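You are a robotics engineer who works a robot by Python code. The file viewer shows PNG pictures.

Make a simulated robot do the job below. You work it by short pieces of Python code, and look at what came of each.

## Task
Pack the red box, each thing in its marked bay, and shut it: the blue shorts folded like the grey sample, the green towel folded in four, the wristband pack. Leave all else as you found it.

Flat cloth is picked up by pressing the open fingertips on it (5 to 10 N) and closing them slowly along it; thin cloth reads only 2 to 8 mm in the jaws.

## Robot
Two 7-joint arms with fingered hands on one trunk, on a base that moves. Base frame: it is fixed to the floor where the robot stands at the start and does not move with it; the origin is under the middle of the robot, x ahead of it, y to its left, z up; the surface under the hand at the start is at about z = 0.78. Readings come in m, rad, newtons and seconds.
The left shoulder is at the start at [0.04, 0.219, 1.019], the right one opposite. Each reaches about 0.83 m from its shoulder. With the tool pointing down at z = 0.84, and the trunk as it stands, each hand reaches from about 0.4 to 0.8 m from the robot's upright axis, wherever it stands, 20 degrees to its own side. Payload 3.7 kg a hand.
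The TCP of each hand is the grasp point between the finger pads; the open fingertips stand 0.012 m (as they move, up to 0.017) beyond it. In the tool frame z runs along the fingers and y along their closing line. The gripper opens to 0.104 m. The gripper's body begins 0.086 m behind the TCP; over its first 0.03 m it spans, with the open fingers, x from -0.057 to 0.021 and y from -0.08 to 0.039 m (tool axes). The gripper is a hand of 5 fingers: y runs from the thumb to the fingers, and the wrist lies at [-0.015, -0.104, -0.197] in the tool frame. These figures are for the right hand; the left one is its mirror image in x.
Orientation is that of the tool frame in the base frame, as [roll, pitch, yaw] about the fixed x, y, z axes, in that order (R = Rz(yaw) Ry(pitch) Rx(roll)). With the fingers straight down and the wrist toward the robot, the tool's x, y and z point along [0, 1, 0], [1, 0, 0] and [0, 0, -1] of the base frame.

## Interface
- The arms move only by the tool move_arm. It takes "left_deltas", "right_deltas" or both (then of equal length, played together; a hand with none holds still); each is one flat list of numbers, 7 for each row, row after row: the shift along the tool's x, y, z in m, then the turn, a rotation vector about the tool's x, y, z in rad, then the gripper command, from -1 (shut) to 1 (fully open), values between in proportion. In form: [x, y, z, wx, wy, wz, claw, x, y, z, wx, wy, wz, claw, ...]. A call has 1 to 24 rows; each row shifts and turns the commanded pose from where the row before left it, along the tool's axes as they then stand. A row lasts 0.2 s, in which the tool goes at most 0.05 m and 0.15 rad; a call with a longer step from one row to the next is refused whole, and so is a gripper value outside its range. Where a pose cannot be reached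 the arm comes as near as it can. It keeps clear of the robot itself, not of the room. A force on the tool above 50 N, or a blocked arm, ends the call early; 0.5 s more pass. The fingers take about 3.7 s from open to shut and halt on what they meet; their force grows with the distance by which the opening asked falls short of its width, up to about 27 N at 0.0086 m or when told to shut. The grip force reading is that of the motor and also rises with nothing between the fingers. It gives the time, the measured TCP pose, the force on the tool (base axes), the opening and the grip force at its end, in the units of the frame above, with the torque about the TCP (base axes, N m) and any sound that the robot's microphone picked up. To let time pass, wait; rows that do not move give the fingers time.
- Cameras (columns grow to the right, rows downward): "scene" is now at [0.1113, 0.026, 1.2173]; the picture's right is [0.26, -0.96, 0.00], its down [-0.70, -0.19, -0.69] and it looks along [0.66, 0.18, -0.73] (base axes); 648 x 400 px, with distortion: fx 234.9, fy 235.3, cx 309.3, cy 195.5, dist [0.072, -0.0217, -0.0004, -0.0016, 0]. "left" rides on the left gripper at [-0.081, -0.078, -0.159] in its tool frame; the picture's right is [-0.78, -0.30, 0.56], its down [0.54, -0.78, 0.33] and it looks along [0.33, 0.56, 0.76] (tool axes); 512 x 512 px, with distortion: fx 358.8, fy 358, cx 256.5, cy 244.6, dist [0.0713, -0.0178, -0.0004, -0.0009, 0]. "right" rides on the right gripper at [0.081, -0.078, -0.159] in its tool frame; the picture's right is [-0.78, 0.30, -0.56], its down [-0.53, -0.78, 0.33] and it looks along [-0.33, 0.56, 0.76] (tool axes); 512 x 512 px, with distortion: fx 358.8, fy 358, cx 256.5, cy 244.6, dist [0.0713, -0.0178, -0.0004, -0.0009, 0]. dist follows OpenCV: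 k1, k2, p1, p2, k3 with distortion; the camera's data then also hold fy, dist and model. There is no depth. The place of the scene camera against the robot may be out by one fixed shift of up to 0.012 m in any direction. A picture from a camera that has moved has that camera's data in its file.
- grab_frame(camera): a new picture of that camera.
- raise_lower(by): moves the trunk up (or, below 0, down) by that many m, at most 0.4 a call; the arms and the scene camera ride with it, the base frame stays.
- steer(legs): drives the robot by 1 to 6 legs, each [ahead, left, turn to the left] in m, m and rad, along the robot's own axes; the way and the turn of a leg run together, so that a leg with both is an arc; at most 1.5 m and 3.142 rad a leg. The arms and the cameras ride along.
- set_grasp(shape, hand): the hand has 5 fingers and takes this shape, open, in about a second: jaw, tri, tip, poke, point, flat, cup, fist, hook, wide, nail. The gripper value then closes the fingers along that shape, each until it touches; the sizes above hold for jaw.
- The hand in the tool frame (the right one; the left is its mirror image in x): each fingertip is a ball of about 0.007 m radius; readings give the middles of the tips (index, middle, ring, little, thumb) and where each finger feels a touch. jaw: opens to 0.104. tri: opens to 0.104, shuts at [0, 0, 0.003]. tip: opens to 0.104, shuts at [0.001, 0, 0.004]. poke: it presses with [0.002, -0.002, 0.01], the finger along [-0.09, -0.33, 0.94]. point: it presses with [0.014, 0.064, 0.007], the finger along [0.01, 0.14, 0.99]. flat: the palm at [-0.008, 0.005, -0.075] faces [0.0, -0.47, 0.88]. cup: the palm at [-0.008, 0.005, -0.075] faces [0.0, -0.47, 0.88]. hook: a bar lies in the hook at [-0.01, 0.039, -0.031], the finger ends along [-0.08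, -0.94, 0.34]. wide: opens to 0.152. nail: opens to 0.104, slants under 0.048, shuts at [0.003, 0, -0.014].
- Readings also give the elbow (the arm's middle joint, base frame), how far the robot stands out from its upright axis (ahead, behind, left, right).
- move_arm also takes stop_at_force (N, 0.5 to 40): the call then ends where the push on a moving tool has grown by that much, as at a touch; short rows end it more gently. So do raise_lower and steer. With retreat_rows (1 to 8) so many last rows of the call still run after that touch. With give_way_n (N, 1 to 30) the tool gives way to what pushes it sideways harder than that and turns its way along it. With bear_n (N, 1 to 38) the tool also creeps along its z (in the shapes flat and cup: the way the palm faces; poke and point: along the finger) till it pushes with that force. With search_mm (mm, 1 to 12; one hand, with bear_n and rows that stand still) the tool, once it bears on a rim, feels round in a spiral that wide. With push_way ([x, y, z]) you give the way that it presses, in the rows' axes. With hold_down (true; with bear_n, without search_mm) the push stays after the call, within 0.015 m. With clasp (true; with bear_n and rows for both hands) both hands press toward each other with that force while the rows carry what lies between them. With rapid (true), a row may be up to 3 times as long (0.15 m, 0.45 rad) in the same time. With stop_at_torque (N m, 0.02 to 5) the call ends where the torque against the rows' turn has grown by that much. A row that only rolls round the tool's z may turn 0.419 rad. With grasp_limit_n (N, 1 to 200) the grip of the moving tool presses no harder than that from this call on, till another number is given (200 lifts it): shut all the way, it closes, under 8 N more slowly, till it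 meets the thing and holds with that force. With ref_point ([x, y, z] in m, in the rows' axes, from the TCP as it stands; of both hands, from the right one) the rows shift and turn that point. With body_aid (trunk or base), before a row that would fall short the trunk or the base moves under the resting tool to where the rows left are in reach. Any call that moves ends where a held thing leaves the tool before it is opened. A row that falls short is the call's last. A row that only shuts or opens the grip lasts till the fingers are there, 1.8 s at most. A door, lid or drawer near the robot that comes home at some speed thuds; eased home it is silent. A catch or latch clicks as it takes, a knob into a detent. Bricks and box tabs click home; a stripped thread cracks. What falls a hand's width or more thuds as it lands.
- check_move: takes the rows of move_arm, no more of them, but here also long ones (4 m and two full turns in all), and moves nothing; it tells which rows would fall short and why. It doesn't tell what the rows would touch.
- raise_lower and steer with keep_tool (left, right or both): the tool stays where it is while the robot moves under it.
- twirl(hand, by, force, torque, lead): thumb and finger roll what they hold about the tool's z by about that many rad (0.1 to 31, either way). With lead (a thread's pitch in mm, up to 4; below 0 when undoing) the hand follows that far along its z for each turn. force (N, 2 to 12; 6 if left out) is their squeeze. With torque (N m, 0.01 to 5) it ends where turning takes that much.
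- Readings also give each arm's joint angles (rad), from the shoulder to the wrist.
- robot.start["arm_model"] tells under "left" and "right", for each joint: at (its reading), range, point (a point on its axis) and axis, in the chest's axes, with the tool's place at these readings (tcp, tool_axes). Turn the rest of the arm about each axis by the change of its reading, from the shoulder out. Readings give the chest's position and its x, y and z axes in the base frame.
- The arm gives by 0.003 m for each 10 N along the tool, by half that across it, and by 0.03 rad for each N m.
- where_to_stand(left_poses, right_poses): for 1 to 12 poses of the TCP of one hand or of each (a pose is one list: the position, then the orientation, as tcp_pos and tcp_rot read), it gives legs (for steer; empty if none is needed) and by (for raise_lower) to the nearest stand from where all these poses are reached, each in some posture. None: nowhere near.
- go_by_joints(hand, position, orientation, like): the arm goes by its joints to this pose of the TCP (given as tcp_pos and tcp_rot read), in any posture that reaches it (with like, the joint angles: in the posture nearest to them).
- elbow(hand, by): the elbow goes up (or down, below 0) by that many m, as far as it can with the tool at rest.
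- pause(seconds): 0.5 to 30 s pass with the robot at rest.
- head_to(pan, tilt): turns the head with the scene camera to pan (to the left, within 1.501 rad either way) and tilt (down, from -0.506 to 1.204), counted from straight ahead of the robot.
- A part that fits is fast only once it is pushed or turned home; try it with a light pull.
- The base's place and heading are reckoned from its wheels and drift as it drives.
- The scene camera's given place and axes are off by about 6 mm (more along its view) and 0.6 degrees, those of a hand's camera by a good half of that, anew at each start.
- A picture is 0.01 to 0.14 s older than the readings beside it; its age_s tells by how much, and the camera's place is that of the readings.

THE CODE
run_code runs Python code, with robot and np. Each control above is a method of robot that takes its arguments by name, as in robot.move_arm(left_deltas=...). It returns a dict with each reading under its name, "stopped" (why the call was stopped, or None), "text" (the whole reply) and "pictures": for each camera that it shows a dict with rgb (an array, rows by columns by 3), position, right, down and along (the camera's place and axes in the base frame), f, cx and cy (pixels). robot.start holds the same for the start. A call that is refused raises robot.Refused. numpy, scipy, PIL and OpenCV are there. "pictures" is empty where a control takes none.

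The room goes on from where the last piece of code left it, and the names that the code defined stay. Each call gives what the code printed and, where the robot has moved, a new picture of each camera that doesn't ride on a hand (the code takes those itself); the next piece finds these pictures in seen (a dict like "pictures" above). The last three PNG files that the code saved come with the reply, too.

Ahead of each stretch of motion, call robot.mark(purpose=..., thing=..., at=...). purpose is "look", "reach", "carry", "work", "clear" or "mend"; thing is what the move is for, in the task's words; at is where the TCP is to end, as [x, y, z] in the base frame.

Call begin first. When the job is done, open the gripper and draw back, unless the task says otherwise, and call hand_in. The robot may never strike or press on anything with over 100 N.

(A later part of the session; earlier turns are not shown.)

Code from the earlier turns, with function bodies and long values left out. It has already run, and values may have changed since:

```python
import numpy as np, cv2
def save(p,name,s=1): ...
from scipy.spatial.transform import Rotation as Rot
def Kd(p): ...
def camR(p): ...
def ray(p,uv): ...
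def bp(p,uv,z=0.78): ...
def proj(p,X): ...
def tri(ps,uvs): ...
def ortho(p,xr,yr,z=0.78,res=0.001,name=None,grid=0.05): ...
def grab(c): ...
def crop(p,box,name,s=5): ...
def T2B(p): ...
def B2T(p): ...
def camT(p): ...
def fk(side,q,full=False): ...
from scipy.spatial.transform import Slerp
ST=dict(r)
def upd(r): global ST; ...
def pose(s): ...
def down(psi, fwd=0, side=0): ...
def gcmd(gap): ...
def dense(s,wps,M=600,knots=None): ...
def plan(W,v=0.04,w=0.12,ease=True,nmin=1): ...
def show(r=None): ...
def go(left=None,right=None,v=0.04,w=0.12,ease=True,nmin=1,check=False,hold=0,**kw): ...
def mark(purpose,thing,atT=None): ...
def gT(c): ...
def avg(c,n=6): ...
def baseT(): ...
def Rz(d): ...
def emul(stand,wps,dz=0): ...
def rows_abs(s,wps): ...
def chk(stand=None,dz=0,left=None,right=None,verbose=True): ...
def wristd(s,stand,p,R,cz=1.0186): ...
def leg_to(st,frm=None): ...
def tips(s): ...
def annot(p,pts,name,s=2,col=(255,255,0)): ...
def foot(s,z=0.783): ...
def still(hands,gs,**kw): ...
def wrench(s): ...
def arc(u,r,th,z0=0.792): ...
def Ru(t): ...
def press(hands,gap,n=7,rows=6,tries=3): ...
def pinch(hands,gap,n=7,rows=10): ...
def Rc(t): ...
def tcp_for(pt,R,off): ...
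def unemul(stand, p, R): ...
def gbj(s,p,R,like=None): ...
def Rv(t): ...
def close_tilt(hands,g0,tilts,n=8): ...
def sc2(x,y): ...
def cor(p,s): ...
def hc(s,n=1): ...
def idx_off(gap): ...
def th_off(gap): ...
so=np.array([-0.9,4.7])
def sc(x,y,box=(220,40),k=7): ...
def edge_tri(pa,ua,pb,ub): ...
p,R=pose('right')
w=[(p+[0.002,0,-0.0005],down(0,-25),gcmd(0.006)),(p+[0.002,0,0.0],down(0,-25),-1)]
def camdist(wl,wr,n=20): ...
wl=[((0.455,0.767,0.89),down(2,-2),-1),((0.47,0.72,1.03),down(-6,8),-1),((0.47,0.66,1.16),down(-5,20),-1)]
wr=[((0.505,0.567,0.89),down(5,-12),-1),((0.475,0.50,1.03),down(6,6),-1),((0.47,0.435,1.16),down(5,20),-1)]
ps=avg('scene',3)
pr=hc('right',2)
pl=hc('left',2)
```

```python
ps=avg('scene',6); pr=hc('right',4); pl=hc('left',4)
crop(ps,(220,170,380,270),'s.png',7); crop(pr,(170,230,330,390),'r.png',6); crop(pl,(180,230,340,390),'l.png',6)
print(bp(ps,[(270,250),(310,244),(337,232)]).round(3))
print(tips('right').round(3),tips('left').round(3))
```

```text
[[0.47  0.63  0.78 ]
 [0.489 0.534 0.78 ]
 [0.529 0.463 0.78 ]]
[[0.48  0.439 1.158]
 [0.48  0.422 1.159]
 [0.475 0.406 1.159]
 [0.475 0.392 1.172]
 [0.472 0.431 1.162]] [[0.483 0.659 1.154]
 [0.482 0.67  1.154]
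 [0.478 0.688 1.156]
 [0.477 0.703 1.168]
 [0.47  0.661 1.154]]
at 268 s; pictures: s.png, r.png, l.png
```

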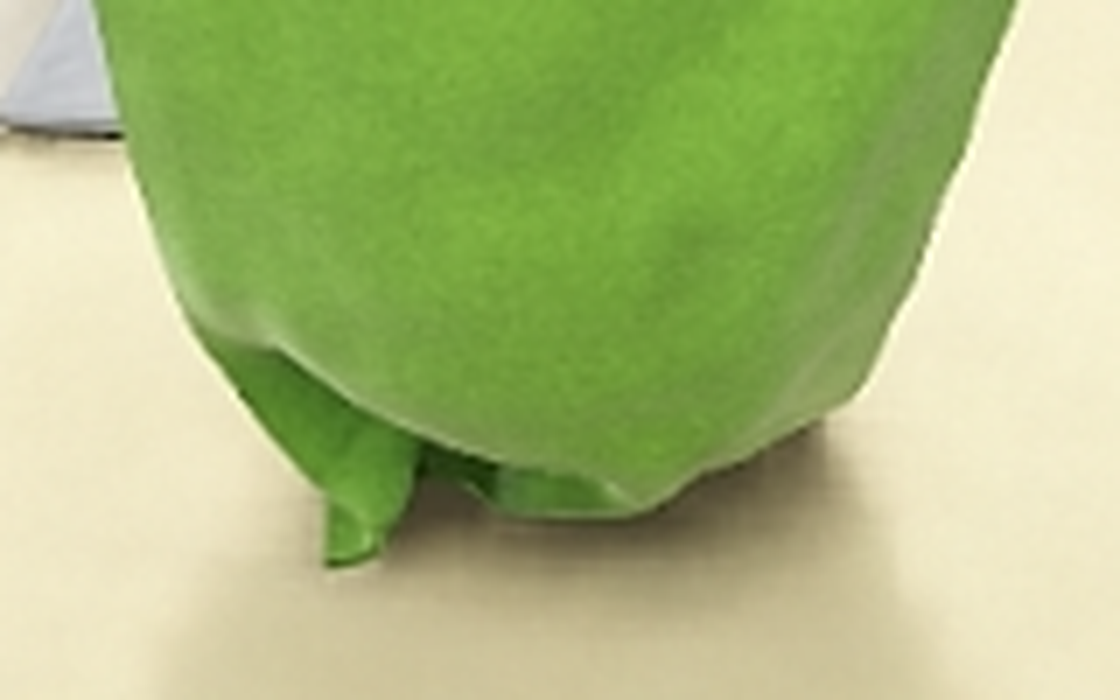

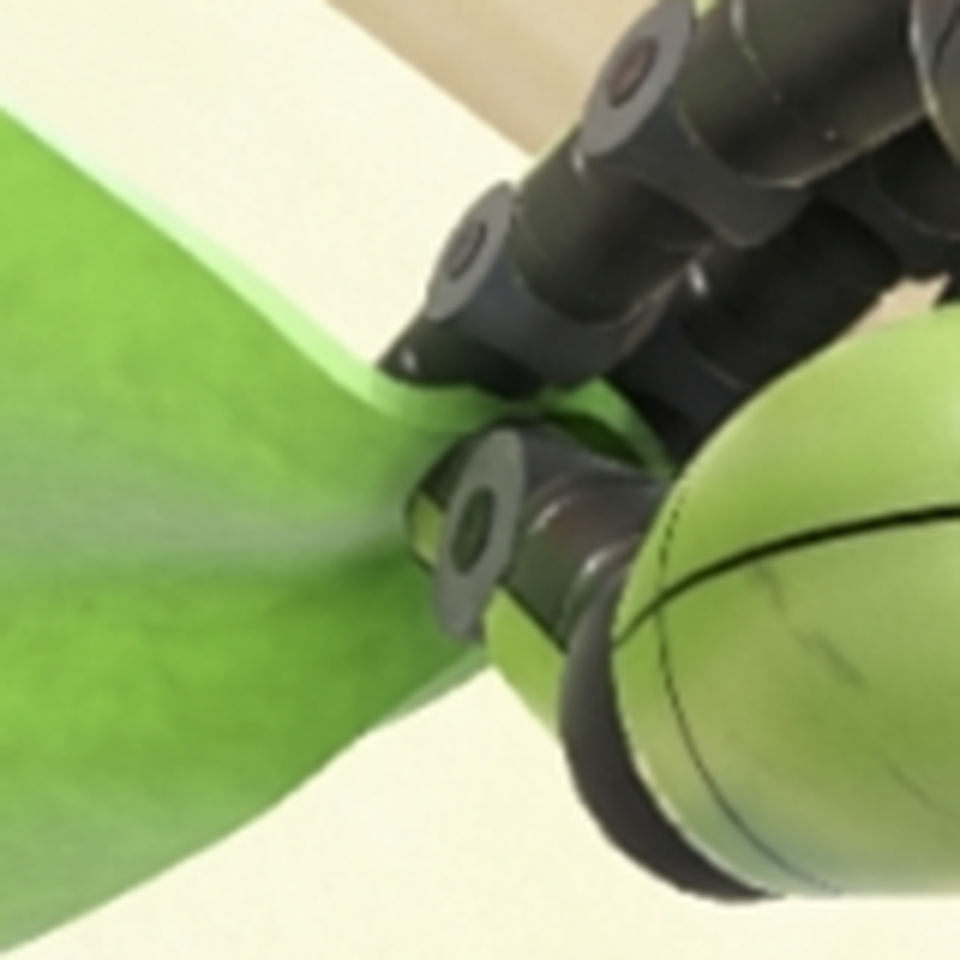

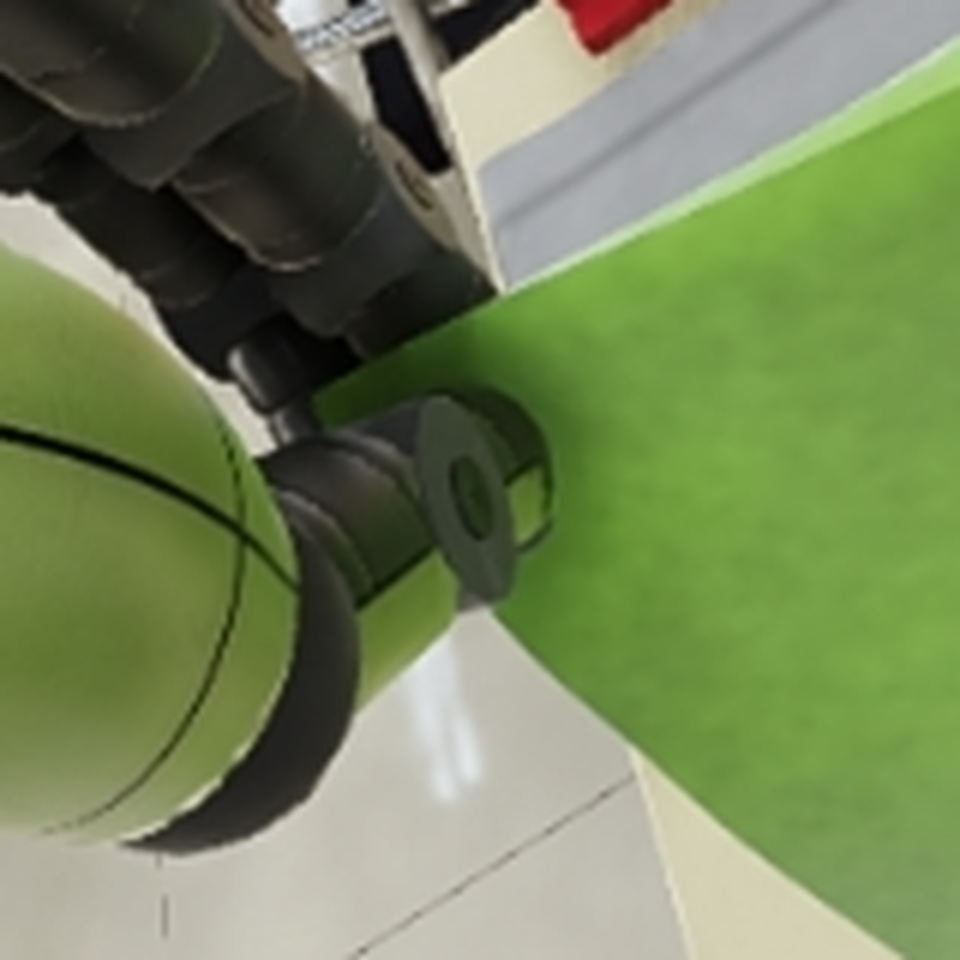

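```python
wl=[((0.48,0.645,1.23),down(-5,30),-1),((0.50,0.625,1.33),down(-5,42),-1)]
wr=[((0.48,0.428,1.23),down(5,30),-1),((0.50,0.408,1.33),down(5,42),-1)]
print(camdist(wl,wr).min(1))
r=go(left=wl,right=wr,check=True)
if 'every row is in reach' in r['text']:
    mark('carry','green towel',(0.5,0.408,1.33))
    r=go(left=wl,right=wr,v=0.03,w=0.1)
    show()
    ps=avg('scene',3); pr=hc('right',1); pl=hc('left',1)
    save(ps,'s.png',2); save(pr,'r.png',1); save(pl,'l.png',1)
```

```text
[0.081 0.217]
6 rows; every row is in reach
left fingertips at the last pose, as now bent (base frame): [[0.361, 0.719, 1.335], [0.358, 0.731, 1.334], [0.349, 0.747, 1.334], [0.34, 0.761, 1.343], [0.348, 0.719, 1.33]]
right fingertips at the last pose, as now bent (base frame): [[0.404, 0.516, 1.333], [0.408, 0.498, 1.333], [0.407, 0.482, 1.331], [0.405, 0.467, 1.342], [0.399, 0.507, 1.333]]
left T [0.499  0.6252 1.33  ] psi -5.4 z [ 0.67 -0.06 -0.74] F [-0.2 -0.5 -1.3] gap 0.0034 gf 27.0 q [ 2.3   0.44 -1.21  1.42  1.04 -1.46  0.86] el [0.23 0.87 1.22]
right T [0.4986 0.4089 1.3293] psi 5.2 z [ 0.67  0.06 -0.74] F [-0.2  0.7 -0.3] gap 0.0011 gf 26.2 q [ 2.3   0.53 -1.21  1.45  1.09 -1.44  0.81] el [0.22 0.17 1.21]
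base T [-0.025  0.531] h 0.2 chest z 1.0139 t 272.2 stopped None
at 273 s; pictures: scene, s.png, r.png, l.png
```

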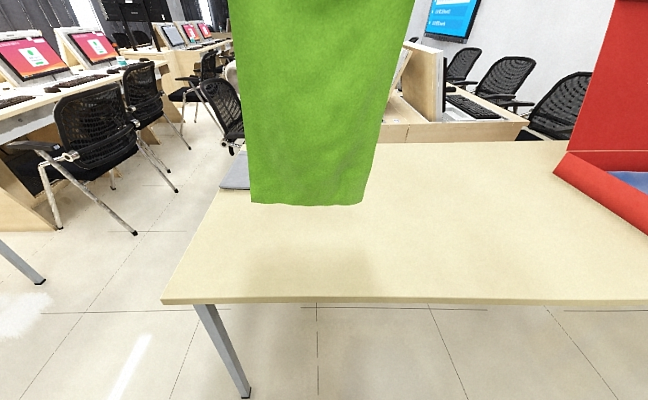

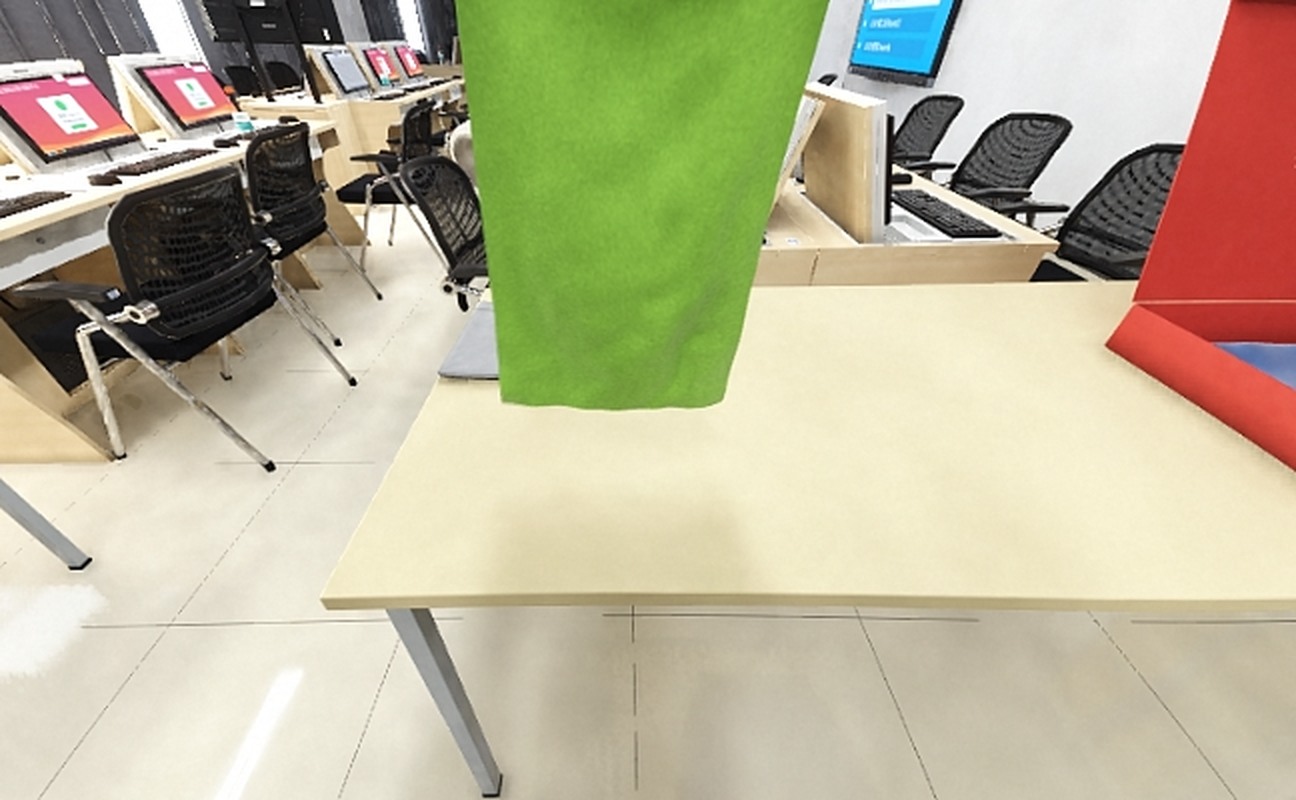

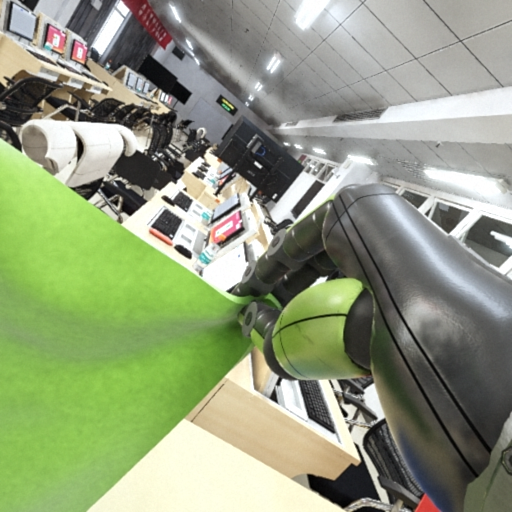

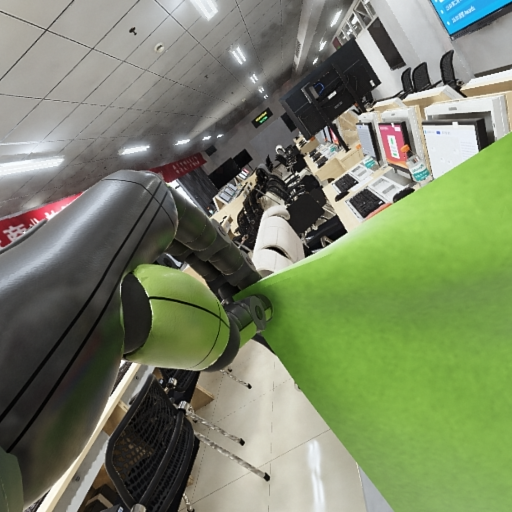

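```python
def bpu(p,uv,u):
    v=ray(p,uv); o=np.array(p['position']); t=(u-o[0])/v[:,0]; return o+v*t[:,None]
ps=avg('scene',4)
crop(ps,(220,160,390,230),'s.png',7)
for u in (0.50,0.515,0.53):
    X=bpu(ps,[(251,202),(310,205),(362,201),(229,1),(414,1),(240,100),(387,100)],u); print(u,X.round(3).tolist())
print(ps['position'])
print(bp(ps,[(161,299),(400,297),(640,300),(553,173),(219,188)]).round(3))
```

```text
0.5 [[0.5, 0.663, 0.903], [0.5, 0.534, 0.895], [0.5, 0.42, 0.906], [0.5, 0.639, 1.236], [0.5, 0.4, 1.236], [0.5, 0.648, 1.116], [0.5, 0.409, 1.116]]
0.515 [[0.515, 0.668, 0.891], [0.515, 0.534, 0.882], [0.515, 0.416, 0.894], [0.515, 0.642, 1.236], [0.515, 0.395, 1.236], [0.515, 0.652, 1.112], [0.515, 0.404, 1.112]]
0.53 [[0.53, 0.673, 0.879], [0.53, 0.534, 0.87], [0.53, 0.411, 0.882], [0.53, 0.646, 1.237], [0.53, 0.39, 1.236], [0.53, 0.656, 1.108], [0.53, 0.399, 1.108]]
[0.09669157 0.53555335 1.2283    ]
[[ 0.352  0.825  0.78 ]
 [ 0.353  0.355  0.78 ]
 [ 0.353 -0.102  0.78 ]
 [ 0.811 -0.298  0.78 ]
 [ 0.725  0.829  0.78 ]]
at 274 s; pictures: s.png
```

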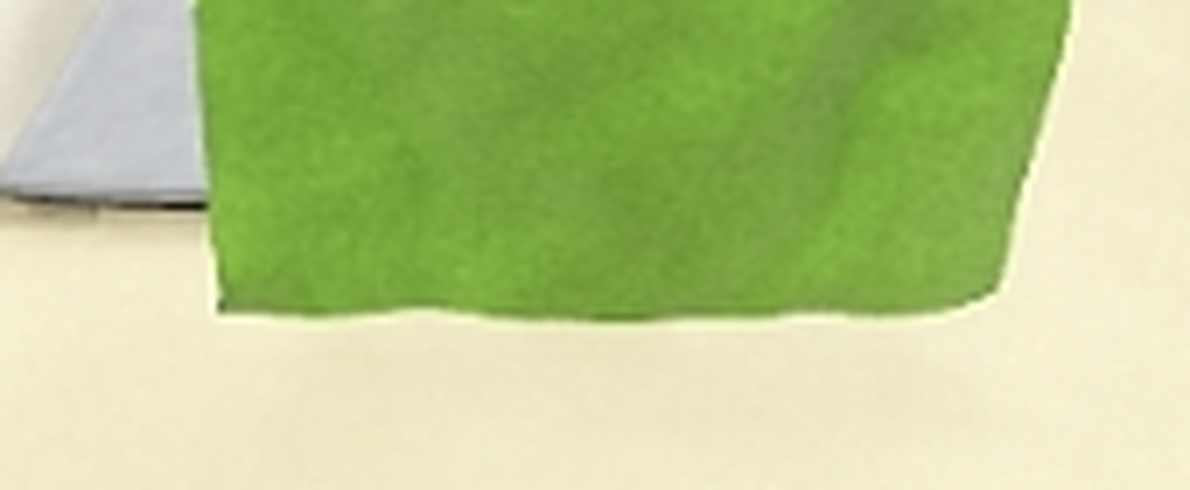

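```python
TH=-35.0
dv=np.array([np.cos(np.radians(TH)),np.sin(np.radians(TH)),0]); nv=np.array([-dv[1],dv[0],0])
F=np.array([0.506,0.166,0.78]); SEP=0.217
def lay(s,h,fwd,off=0,sep=None,toe=5):
    sep=SEP if sep is None else sep
    c=F+dv*s+nv*off+[0,0,h]
    return (c+nv*sep/2,down(TH-toe,fwd),-1),(c-nv*sep/2,down(TH+toe,fwd),-1)
stand=(0.076,0.467,TH)
path=[(-0.045,0.47,35),(-0.02,0.43,30),(0.07,0.36,22),(0.16,0.29,15),(0.235,0.225,10),(0.15,0.18,20),(0.075,0.105,28),(0.03,0.05,30),(0.015,0.02,30)]
W=[lay(*p) for p in path]
chk(stand,left=[(w[0][0],w[0][1]) for w in W],right=[(w[1][0],w[1][1]) for w in W])
print([wristd('left',stand,w[0][0],w[0][1])[0] for w in W])
print(leg_to(stand), ST['stands out'])
```

```text
(0.076, 0.467, -35.0) right hand would fall short: row 5 (row 5: the arm is stretched; short by 0.005 m and 0.0 rad; another posture of the arm reaches the last pose; with body_aid the robot looks for a place from which the rows are in reach)
[np.float64(0.42), np.float64(0.424), np.float64(0.476), np.float64(0.546), np.float64(0.613), np.float64(0.487), np.float64(0.386), np.float64(0.345), np.float64(0.338)]
[0.11724096124062698, -0.03117177758754923, -0.6138652381980154] [0.56, 0.42, 0.42, 0.44]
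at 274 s; pictures: scene
```

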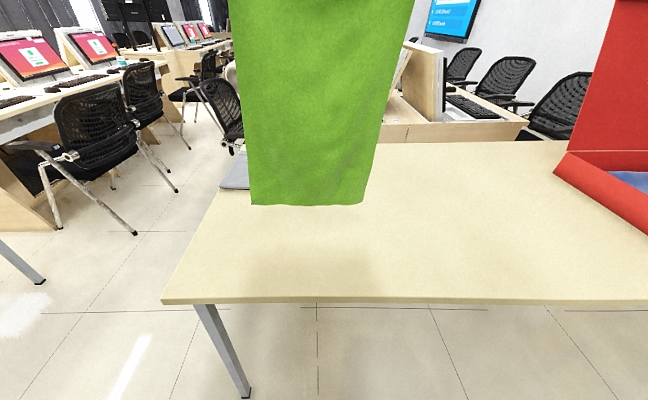

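```python
stand=(0.096,0.453,TH)
path=[(-0.045,0.47,35),(-0.02,0.43,32),(0.07,0.36,26),(0.16,0.29,22),(0.235,0.225,20),(0.15,0.18,24),(0.075,0.105,28),(0.03,0.05,30),(0.015,0.02,30)]
W=[lay(*p) for p in path]
t=chk(stand,left=[(w[0][0],w[0][1]) for w in W],right=[(w[1][0],w[1][1]) for w in W])
if 'every row is in reach' in t:
    mark('carry','green towel',(0.46,0.07,1.33))
    upd(robot.steer(legs=[leg_to(stand)]))
    mark('look','green towel')
    upd(robot.head_to(pan=0.0,tilt=0.85))
    show()
    ps=avg('scene',3); save(ps,'s.png',2)
```

```text
(0.096, 0.453, -35.0) every row is in reach
left T [0.5784 0.2313 1.3296] psi -40.2 z [ 0.52 -0.43 -0.74] F [-0.3  0.1 -1.1] gap 0.0034 gf 27.0 q [ 2.3   0.44 -1.21  1.42  1.04 -1.46  0.86] el [0.5  0.59 1.22]
right T [0.4549 0.0536 1.3293] psi -29.5 z [ 0.58 -0.33 -0.74] F [0.3 0.3 0. ] gap 0.0006 gf 27.4 q [ 2.3   0.53 -1.21  1.45  1.09 -1.43  0.81] el [0.09 0.02 1.21]
base T [0.095 0.458] h -35.0 chest z 1.0138 t 278.1 stopped None
at 278 s; pictures: scene, s.png
```

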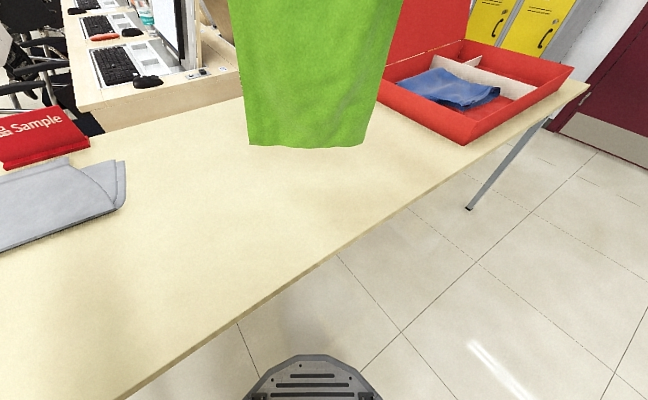

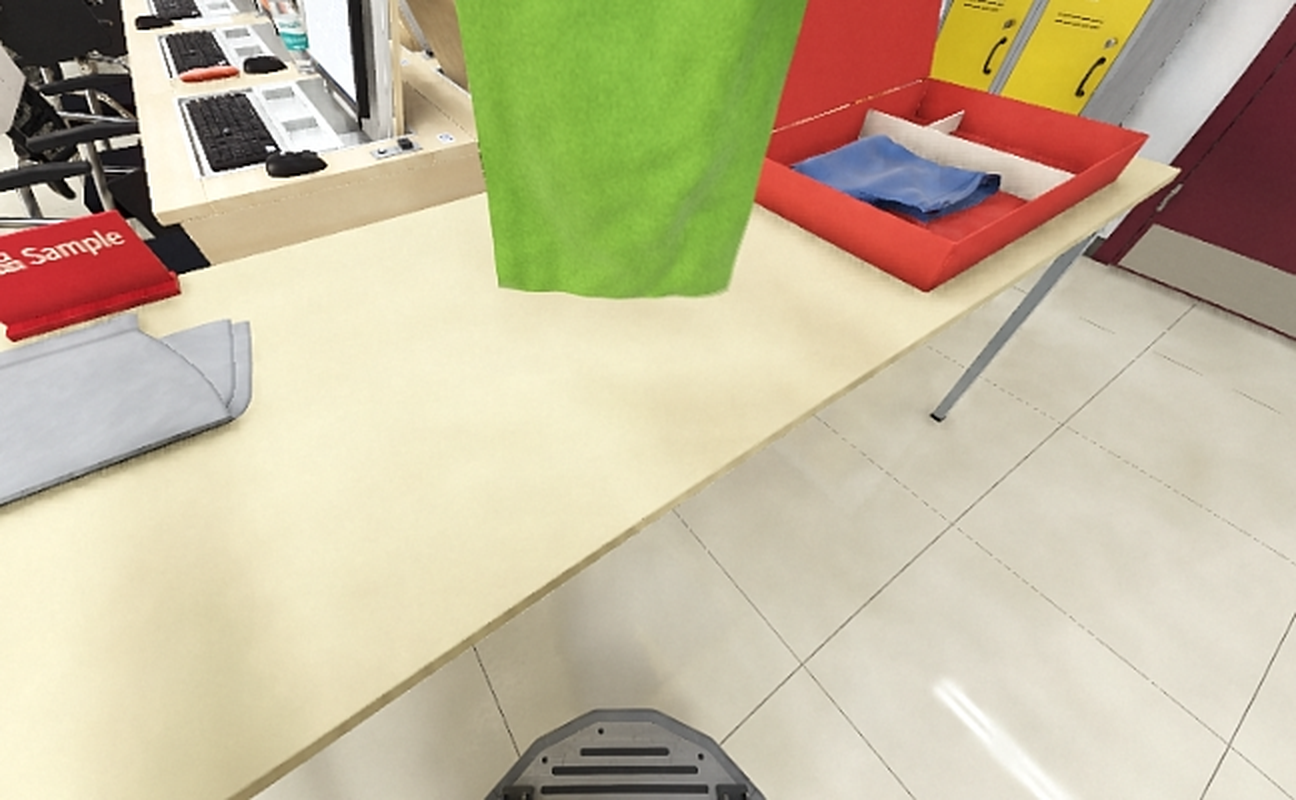

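```python
pr=hc('right',1); crop(pr,(170,230,330,390),'r0.png',5)
W=[lay(*p) for p in path[:5]]
mark('work','green towel',W[-1][1][0])
r=go(left=[w[0] for w in W],right=[w[1] for w in W],v=0.028,w=0.08)
show()
ps=avg('scene',4); save(ps,'s.png',2)
pr=hc('right',1); save(pr,'r.png',1)
```

```text
left T [0.7606 0.119  1.0044] psi -40.0 z [ 0.26 -0.22 -0.94] F [-0.3 -0.2 -0.4] gap 0.0032 gf 27.7 q [ 1.76  0.31 -1.41  0.99  1.01 -1.03  0.7 ] el [0.55 0.51 1.08]
right T [ 0.6361 -0.0574  1.0045] psi -29.8 z [ 0.3  -0.17 -0.94] F [ 0.1  0.2 -0.3] gap 0.0006 gf 26.8 q [ 1.76  0.34 -1.42  1.    1.03 -1.02  0.68] el [0.2  0.01 1.07]
base T [0.095 0.458] h -35.0 chest z 1.0139 t 283.8 stopped None
at 285 s; pictures: scene, r0.png, s.png, r.png
```

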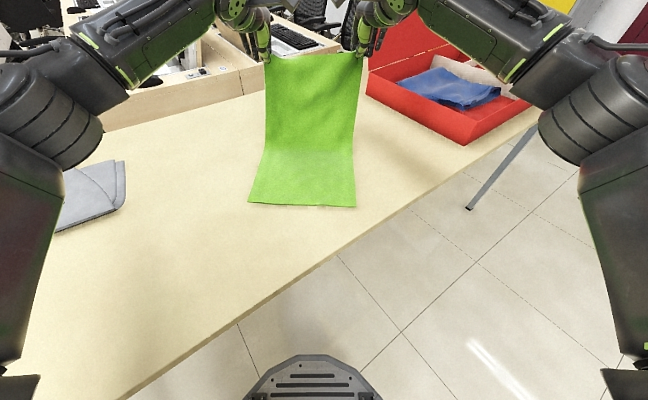

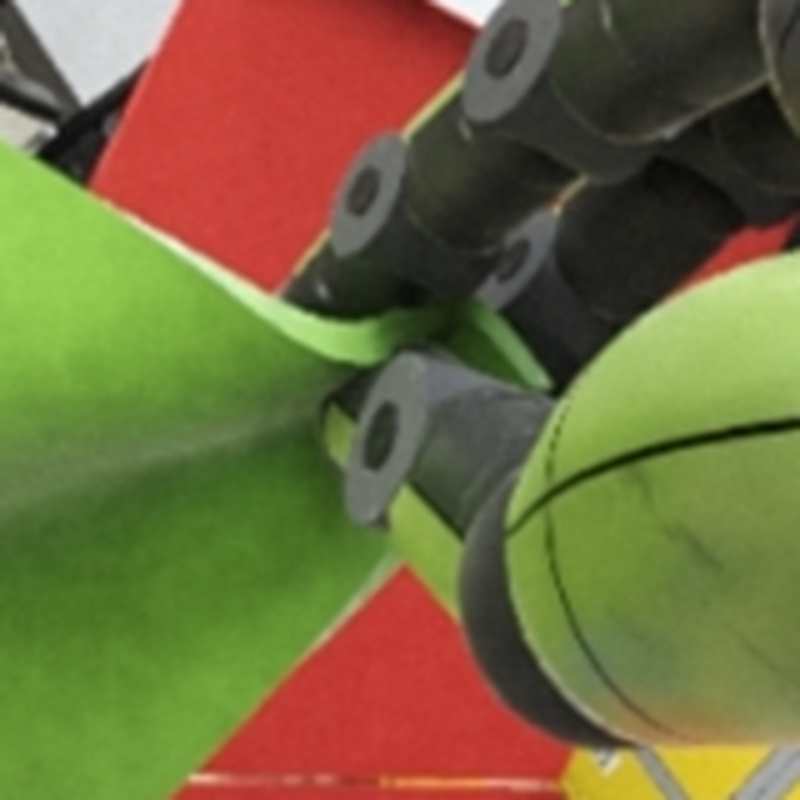

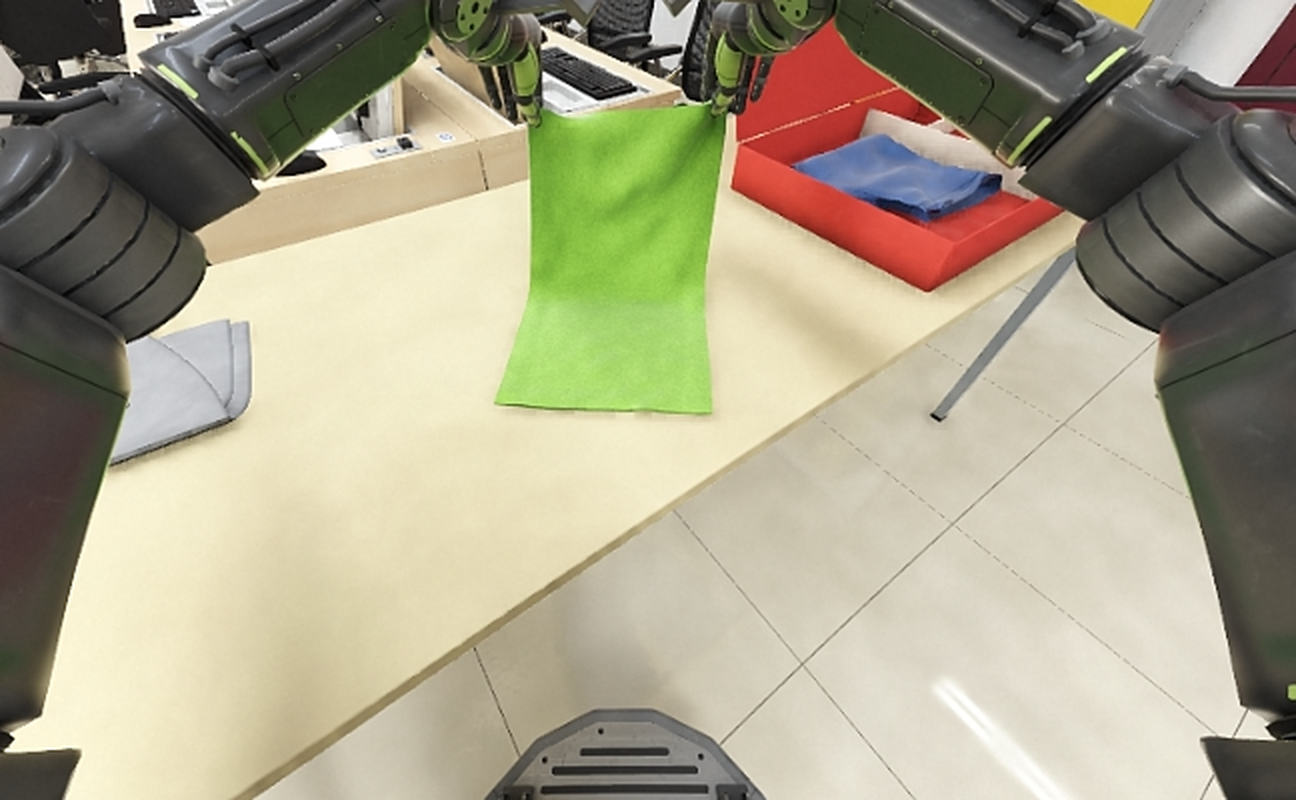

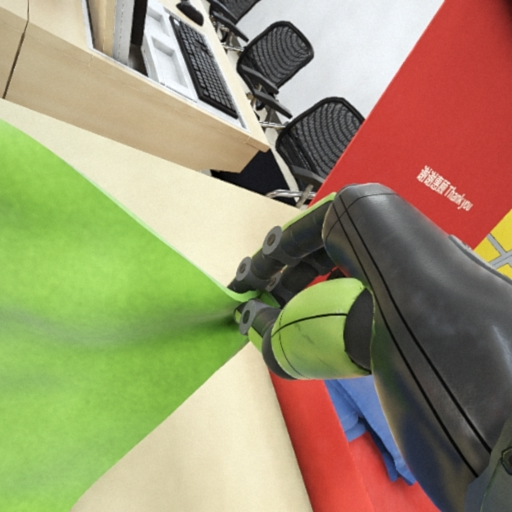

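```python
ps=avg('scene',6)
crop(ps,(230,30,390,220),'s.png',5)
tl,tr_=tips('left'),tips('right')
print(proj(ps,[tl[4],tr_[4]]).round(1))
def sn(X): 
    X=np.atleast_2d(X)-F; return np.c_[X@dv,X@nv,X[:,2]].round(3)
X=bp(ps,np.array([(248.2,202),(355.5,206.5),(264,150),(353,150)])-so,0.785); print(X.round(3),sn(X))
X=bp(ps,np.array([(248.2,202),(355.5,206.5),(264,150),(353,150)]),0.785); print(X.round(3),sn(X))
print(sn([pose('left')[0],pose('right')[0]]))
```

```text
[[266.6  52.3]
 [357.8  51.1]]
[[ 0.571  0.302  0.785]
 [ 0.416  0.102  0.785]
 [ 0.729  0.177  0.785]
 [ 0.58  -0.038  0.785]] [[-0.024  0.149  0.005]
 [-0.037 -0.104  0.005]
 [ 0.176  0.136  0.005]
 [ 0.177 -0.124  0.005]]
[[ 0.559  0.309  0.785]
 [ 0.406  0.113  0.785]
 [ 0.711  0.189  0.785]
 [ 0.565 -0.021  0.785]] [[-0.039  0.148  0.005]
 [-0.051 -0.1    0.005]
 [ 0.155  0.136  0.005]
 [ 0.156 -0.119  0.005]]
[[ 0.236  0.107  0.224]
 [ 0.235 -0.108  0.224]]
at 289 s; pictures: s.png
```

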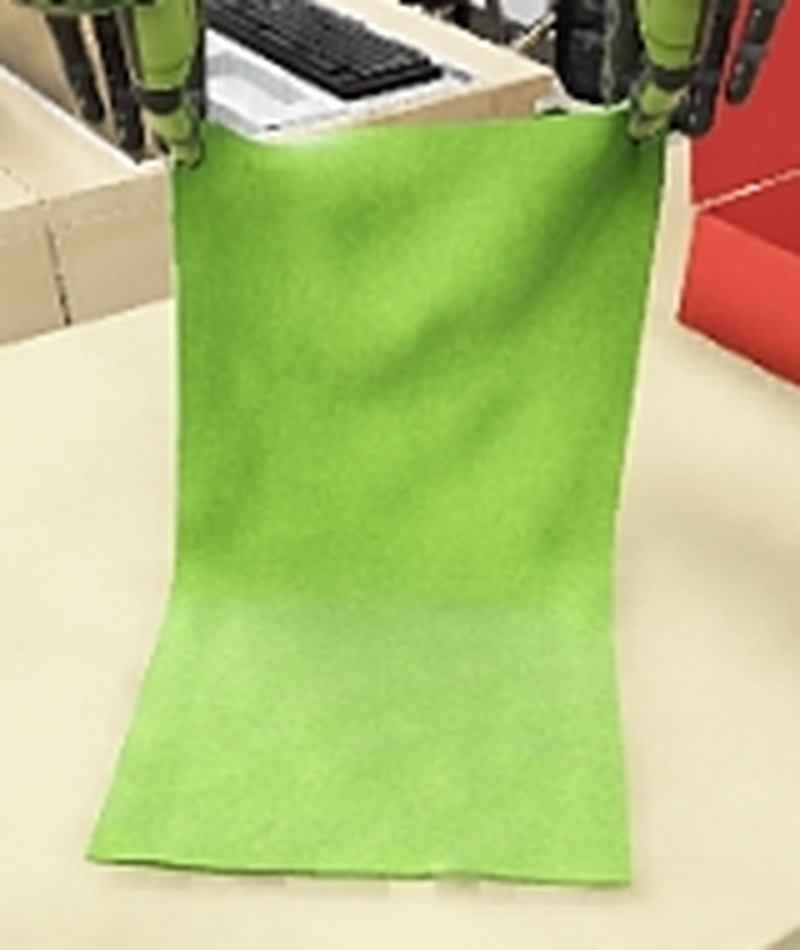

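```python
def lay2(sl,nl,sr,nr,h,fwd,dl=0.005,yaw=-3,g=-1):
    return (F+dv*sl+nv*nl+[0,0,h+dl],down(TH+yaw-5,fwd),g),(F+dv*sr+nv*nr+[0,0,h],down(TH+yaw+5,fwd),g)
W=[lay2(0.15,0.119,0.141,-0.099,0.195,24),lay2(0.065,0.127,0.053,-0.091,0.125,28),lay2(0.015,0.131,0.002,-0.088,0.055,30)]
r=go(left=[w[0] for w in W],right=[w[1] for w in W],check=True)
if 'every row is in reach' in r['text']:
    mark('work','green towel',W[-1][1][0])
    r=go(left=[w[0] for w in W],right=[w[1] for w in W],v=0.025,w=0.08)
    show()
    ps=avg('scene',4); crop(ps,(220,100,390,230),'s.png',6)
    pr=hc('right',2); save(pr,'r.png',2); pl=hc('left',2); save(pl,'l.png',2)
```

```text
10 rows; every row is in reach
left fingertips at the last pose, as now bent (base frame): [[0.53, 0.383, 0.844], [0.536, 0.393, 0.843], [0.538, 0.412, 0.844], [0.541, 0.427, 0.855], [0.52, 0.389, 0.841]]
right fingertips at the last pose, as now bent (base frame): [[0.44, 0.195, 0.837], [0.43, 0.177, 0.836], [0.418, 0.165, 0.836], [0.41, 0.153, 0.848], [0.428, 0.192, 0.838]]
left T [0.5936 0.2659 0.8413] psi -43.0 z [ 0.36 -0.34 -0.87] F [-0.4  0.2  0.5] gap 0.0032 gf 27.1 q [ 1.38  0.88 -1.56  2.25  0.24 -1.24  1.46] el [0.56 0.68 0.97]
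right T [0.458  0.0942 0.8352] psi -33.2 z [ 0.42 -0.28 -0.87] F [ 0.4  0.3 -0.1] gap 0.0006 gf 27.0 q [ 1.46  0.68 -1.69  2.25  0.22 -1.52  1.64] el [ 0.11 -0.04  0.98]
base T [0.095 0.458] h -35.0 chest z 1.0134 t 297.1 stopped None
at 298 s; pictures: scene, s.png, r.png, l.png
```

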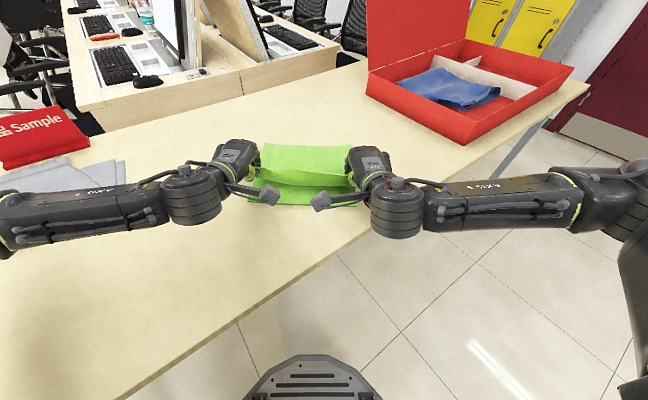

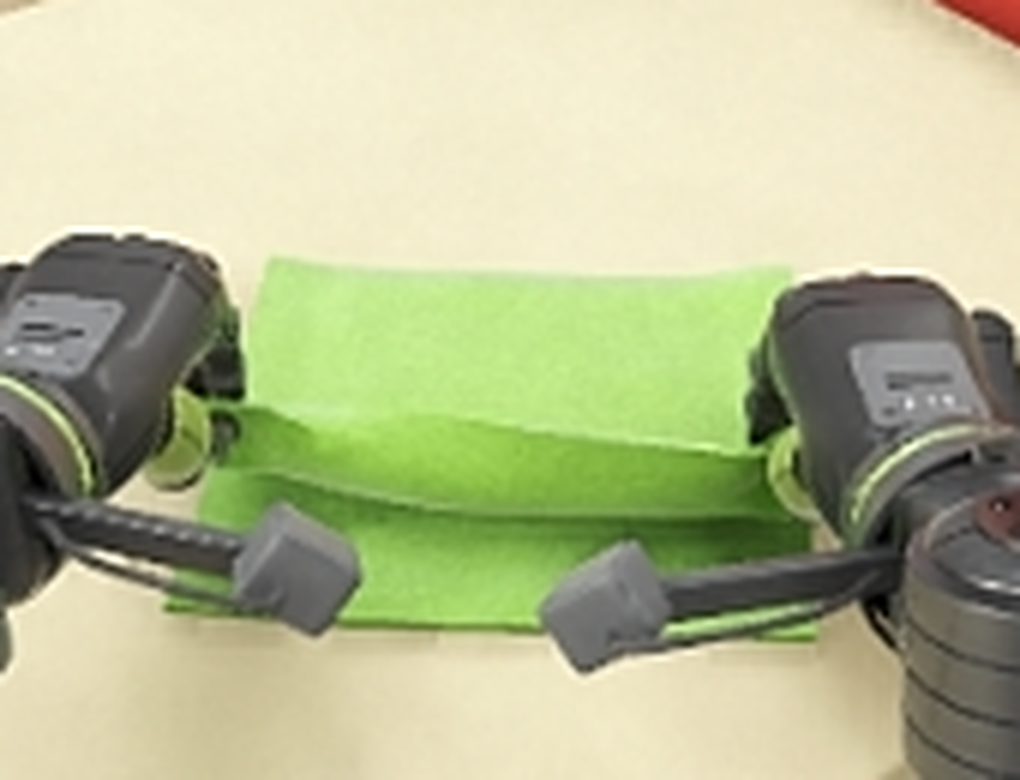

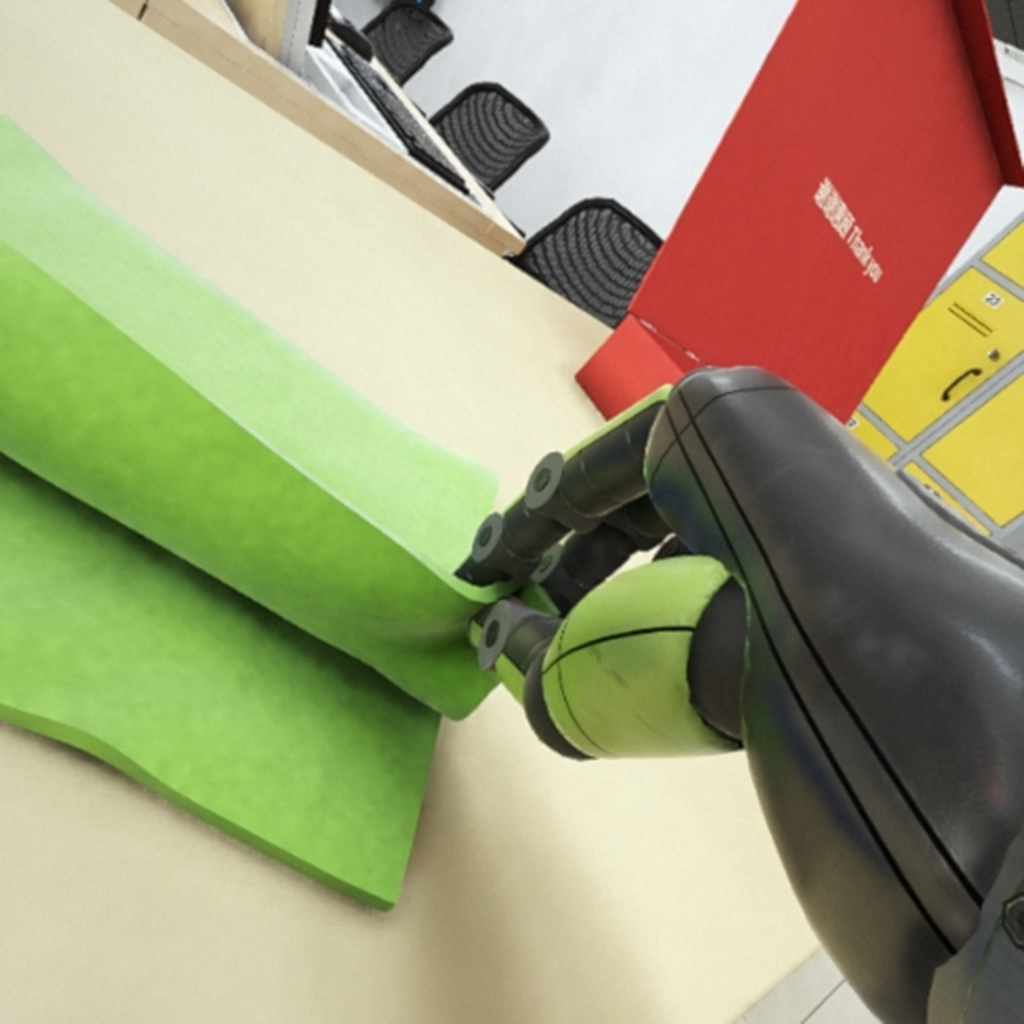

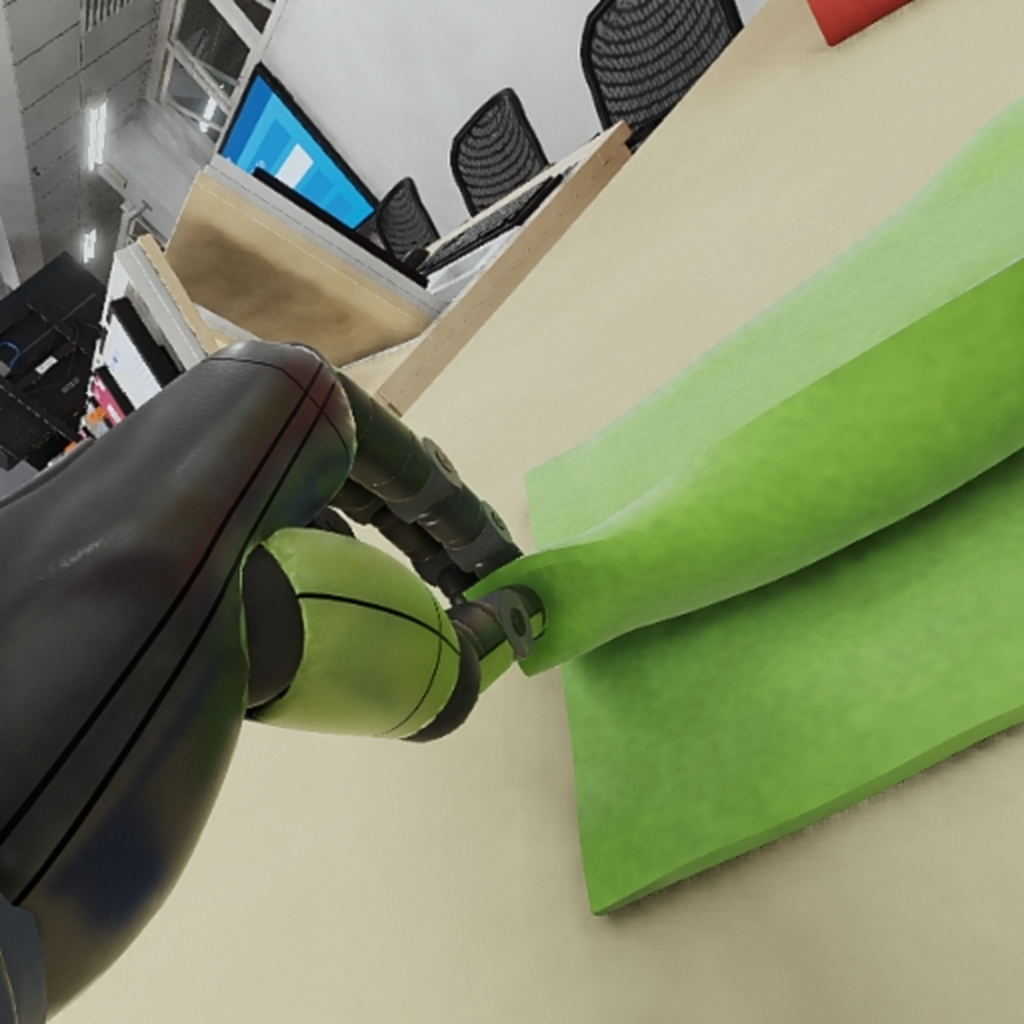

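```python
print('R corner',sn(bp(pr,[(196.5,451),(220,358)],0.785)),'fold',sn(bp(pr,[(249,240)],0.795)), sn(bp(pr,[(249,240)],0.805)))
print('L corner',sn(bp(pl,[(297,454.5),(281,333)],0.790)),'fold',sn(bp(pl,[(263,237)],0.80)), sn(bp(pl,[(263,237)],0.81)))
print('TCP',sn([pose('left')[0],pose('right')[0]]))
print('thumbs',sn([tips('left')[4],tips('right')[4]]))
def bpn(p,uv,n):
    v=ray(p,uv); o=np.array(p['position']); t=(n-(o-F)@nv)/(v@nv); return o+v*t[:,None]
for n in (-0.10,-0.107): print('R side',n,sn(bpn(pr,[(229,359),(249,341),(279,307),(249,240)],n)).tolist())
for n in (0.14,0.147): print('L side',n,sn(bpn(pl,[(263,337),(259,328),(233,297),(263,237)],n)).tolist())
print('scene fold',sn(bp(ps,np.array([(220+270/6,100+257/6),(220+790/6,100+267/6)])-so,0.795)))
```

```text
R corner [[-0.043 -0.098  0.005]
 [ 0.019 -0.105  0.005]] fold [[ 0.175 -0.116  0.015]] [[ 0.153 -0.109  0.025]]
L corner [[-0.034  0.154  0.01 ]
 [ 0.048  0.147  0.01 ]] fold [[0.176 0.137 0.02 ]] [[0.152 0.132 0.03 ]]
TCP [[ 0.014  0.132  0.061]
 [ 0.002 -0.086  0.055]]
thumbs [[ 0.014  0.131  0.061]
 [ 0.004 -0.086  0.058]]
R side -0.1 [[0.002, -0.1, 0.022], [0.002, -0.1, 0.041], [0.007, -0.1, 0.067], [0.125, -0.1, 0.037]]
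R side -0.107 [[0.014, -0.107, 0.012], [0.014, -0.107, 0.032], [0.019, -0.107, 0.06], [0.147, -0.107, 0.028]]
L side 0.14 [[0.006, 0.14, 0.046], [0.012, 0.14, 0.049], [0.018, 0.14, 0.07], [0.191, 0.14, 0.014]]
L side 0.147 [[0.022, 0.147, 0.035], [0.028, 0.147, 0.037], [0.035, 0.147, 0.061], [0.226, 0.147, -0.001]]
scene fold [[ 0.197  0.135  0.015]
 [ 0.19  -0.121  0.015]]
at 298 s; pictures: none, as the robot has not moved
```

```python
W=[lay2(-0.004,0.136,-0.014,-0.084,0.033,34),lay2(-0.015,0.138,-0.024,-0.082,0.018,37)]
mark('work','green towel',W[-1][1][0])
r=go(left=[w[0] for w in W],right=[w[1] for w in W],v=0.012,w=0.05)
show()
ps=avg('scene',4); crop(ps,(220,100,390,230),'s.png',6)
pr=hc('right',2); save(pr,'r.png',2); pl=hc('left',2); save(pl,'l.png',2)
```

```text
left T [0.5727 0.2871 0.8038] psi -43.1 z [ 0.45 -0.41 -0.8 ] F [-0.8 -0.   0.5] gap 0.0032 gf 27.4 q [ 1.19  0.92 -1.63  2.33 -0.16 -1.28  1.59] el [0.55 0.7  0.94]
right T [0.4393 0.1122 0.7982] psi -32.9 z [ 0.51 -0.33 -0.8 ] F [0.4 0.3 0.2] gap 0.0006 gf 26.7 q [ 1.32  0.66 -1.8   2.3  -0.12 -1.62  1.74] el [ 0.11 -0.04  0.95]
base T [0.095 0.458] h -35.0 chest z 1.0134 t 300.2 stopped None
at 301 s; pictures: scene, s.png, r.png, l.png
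```

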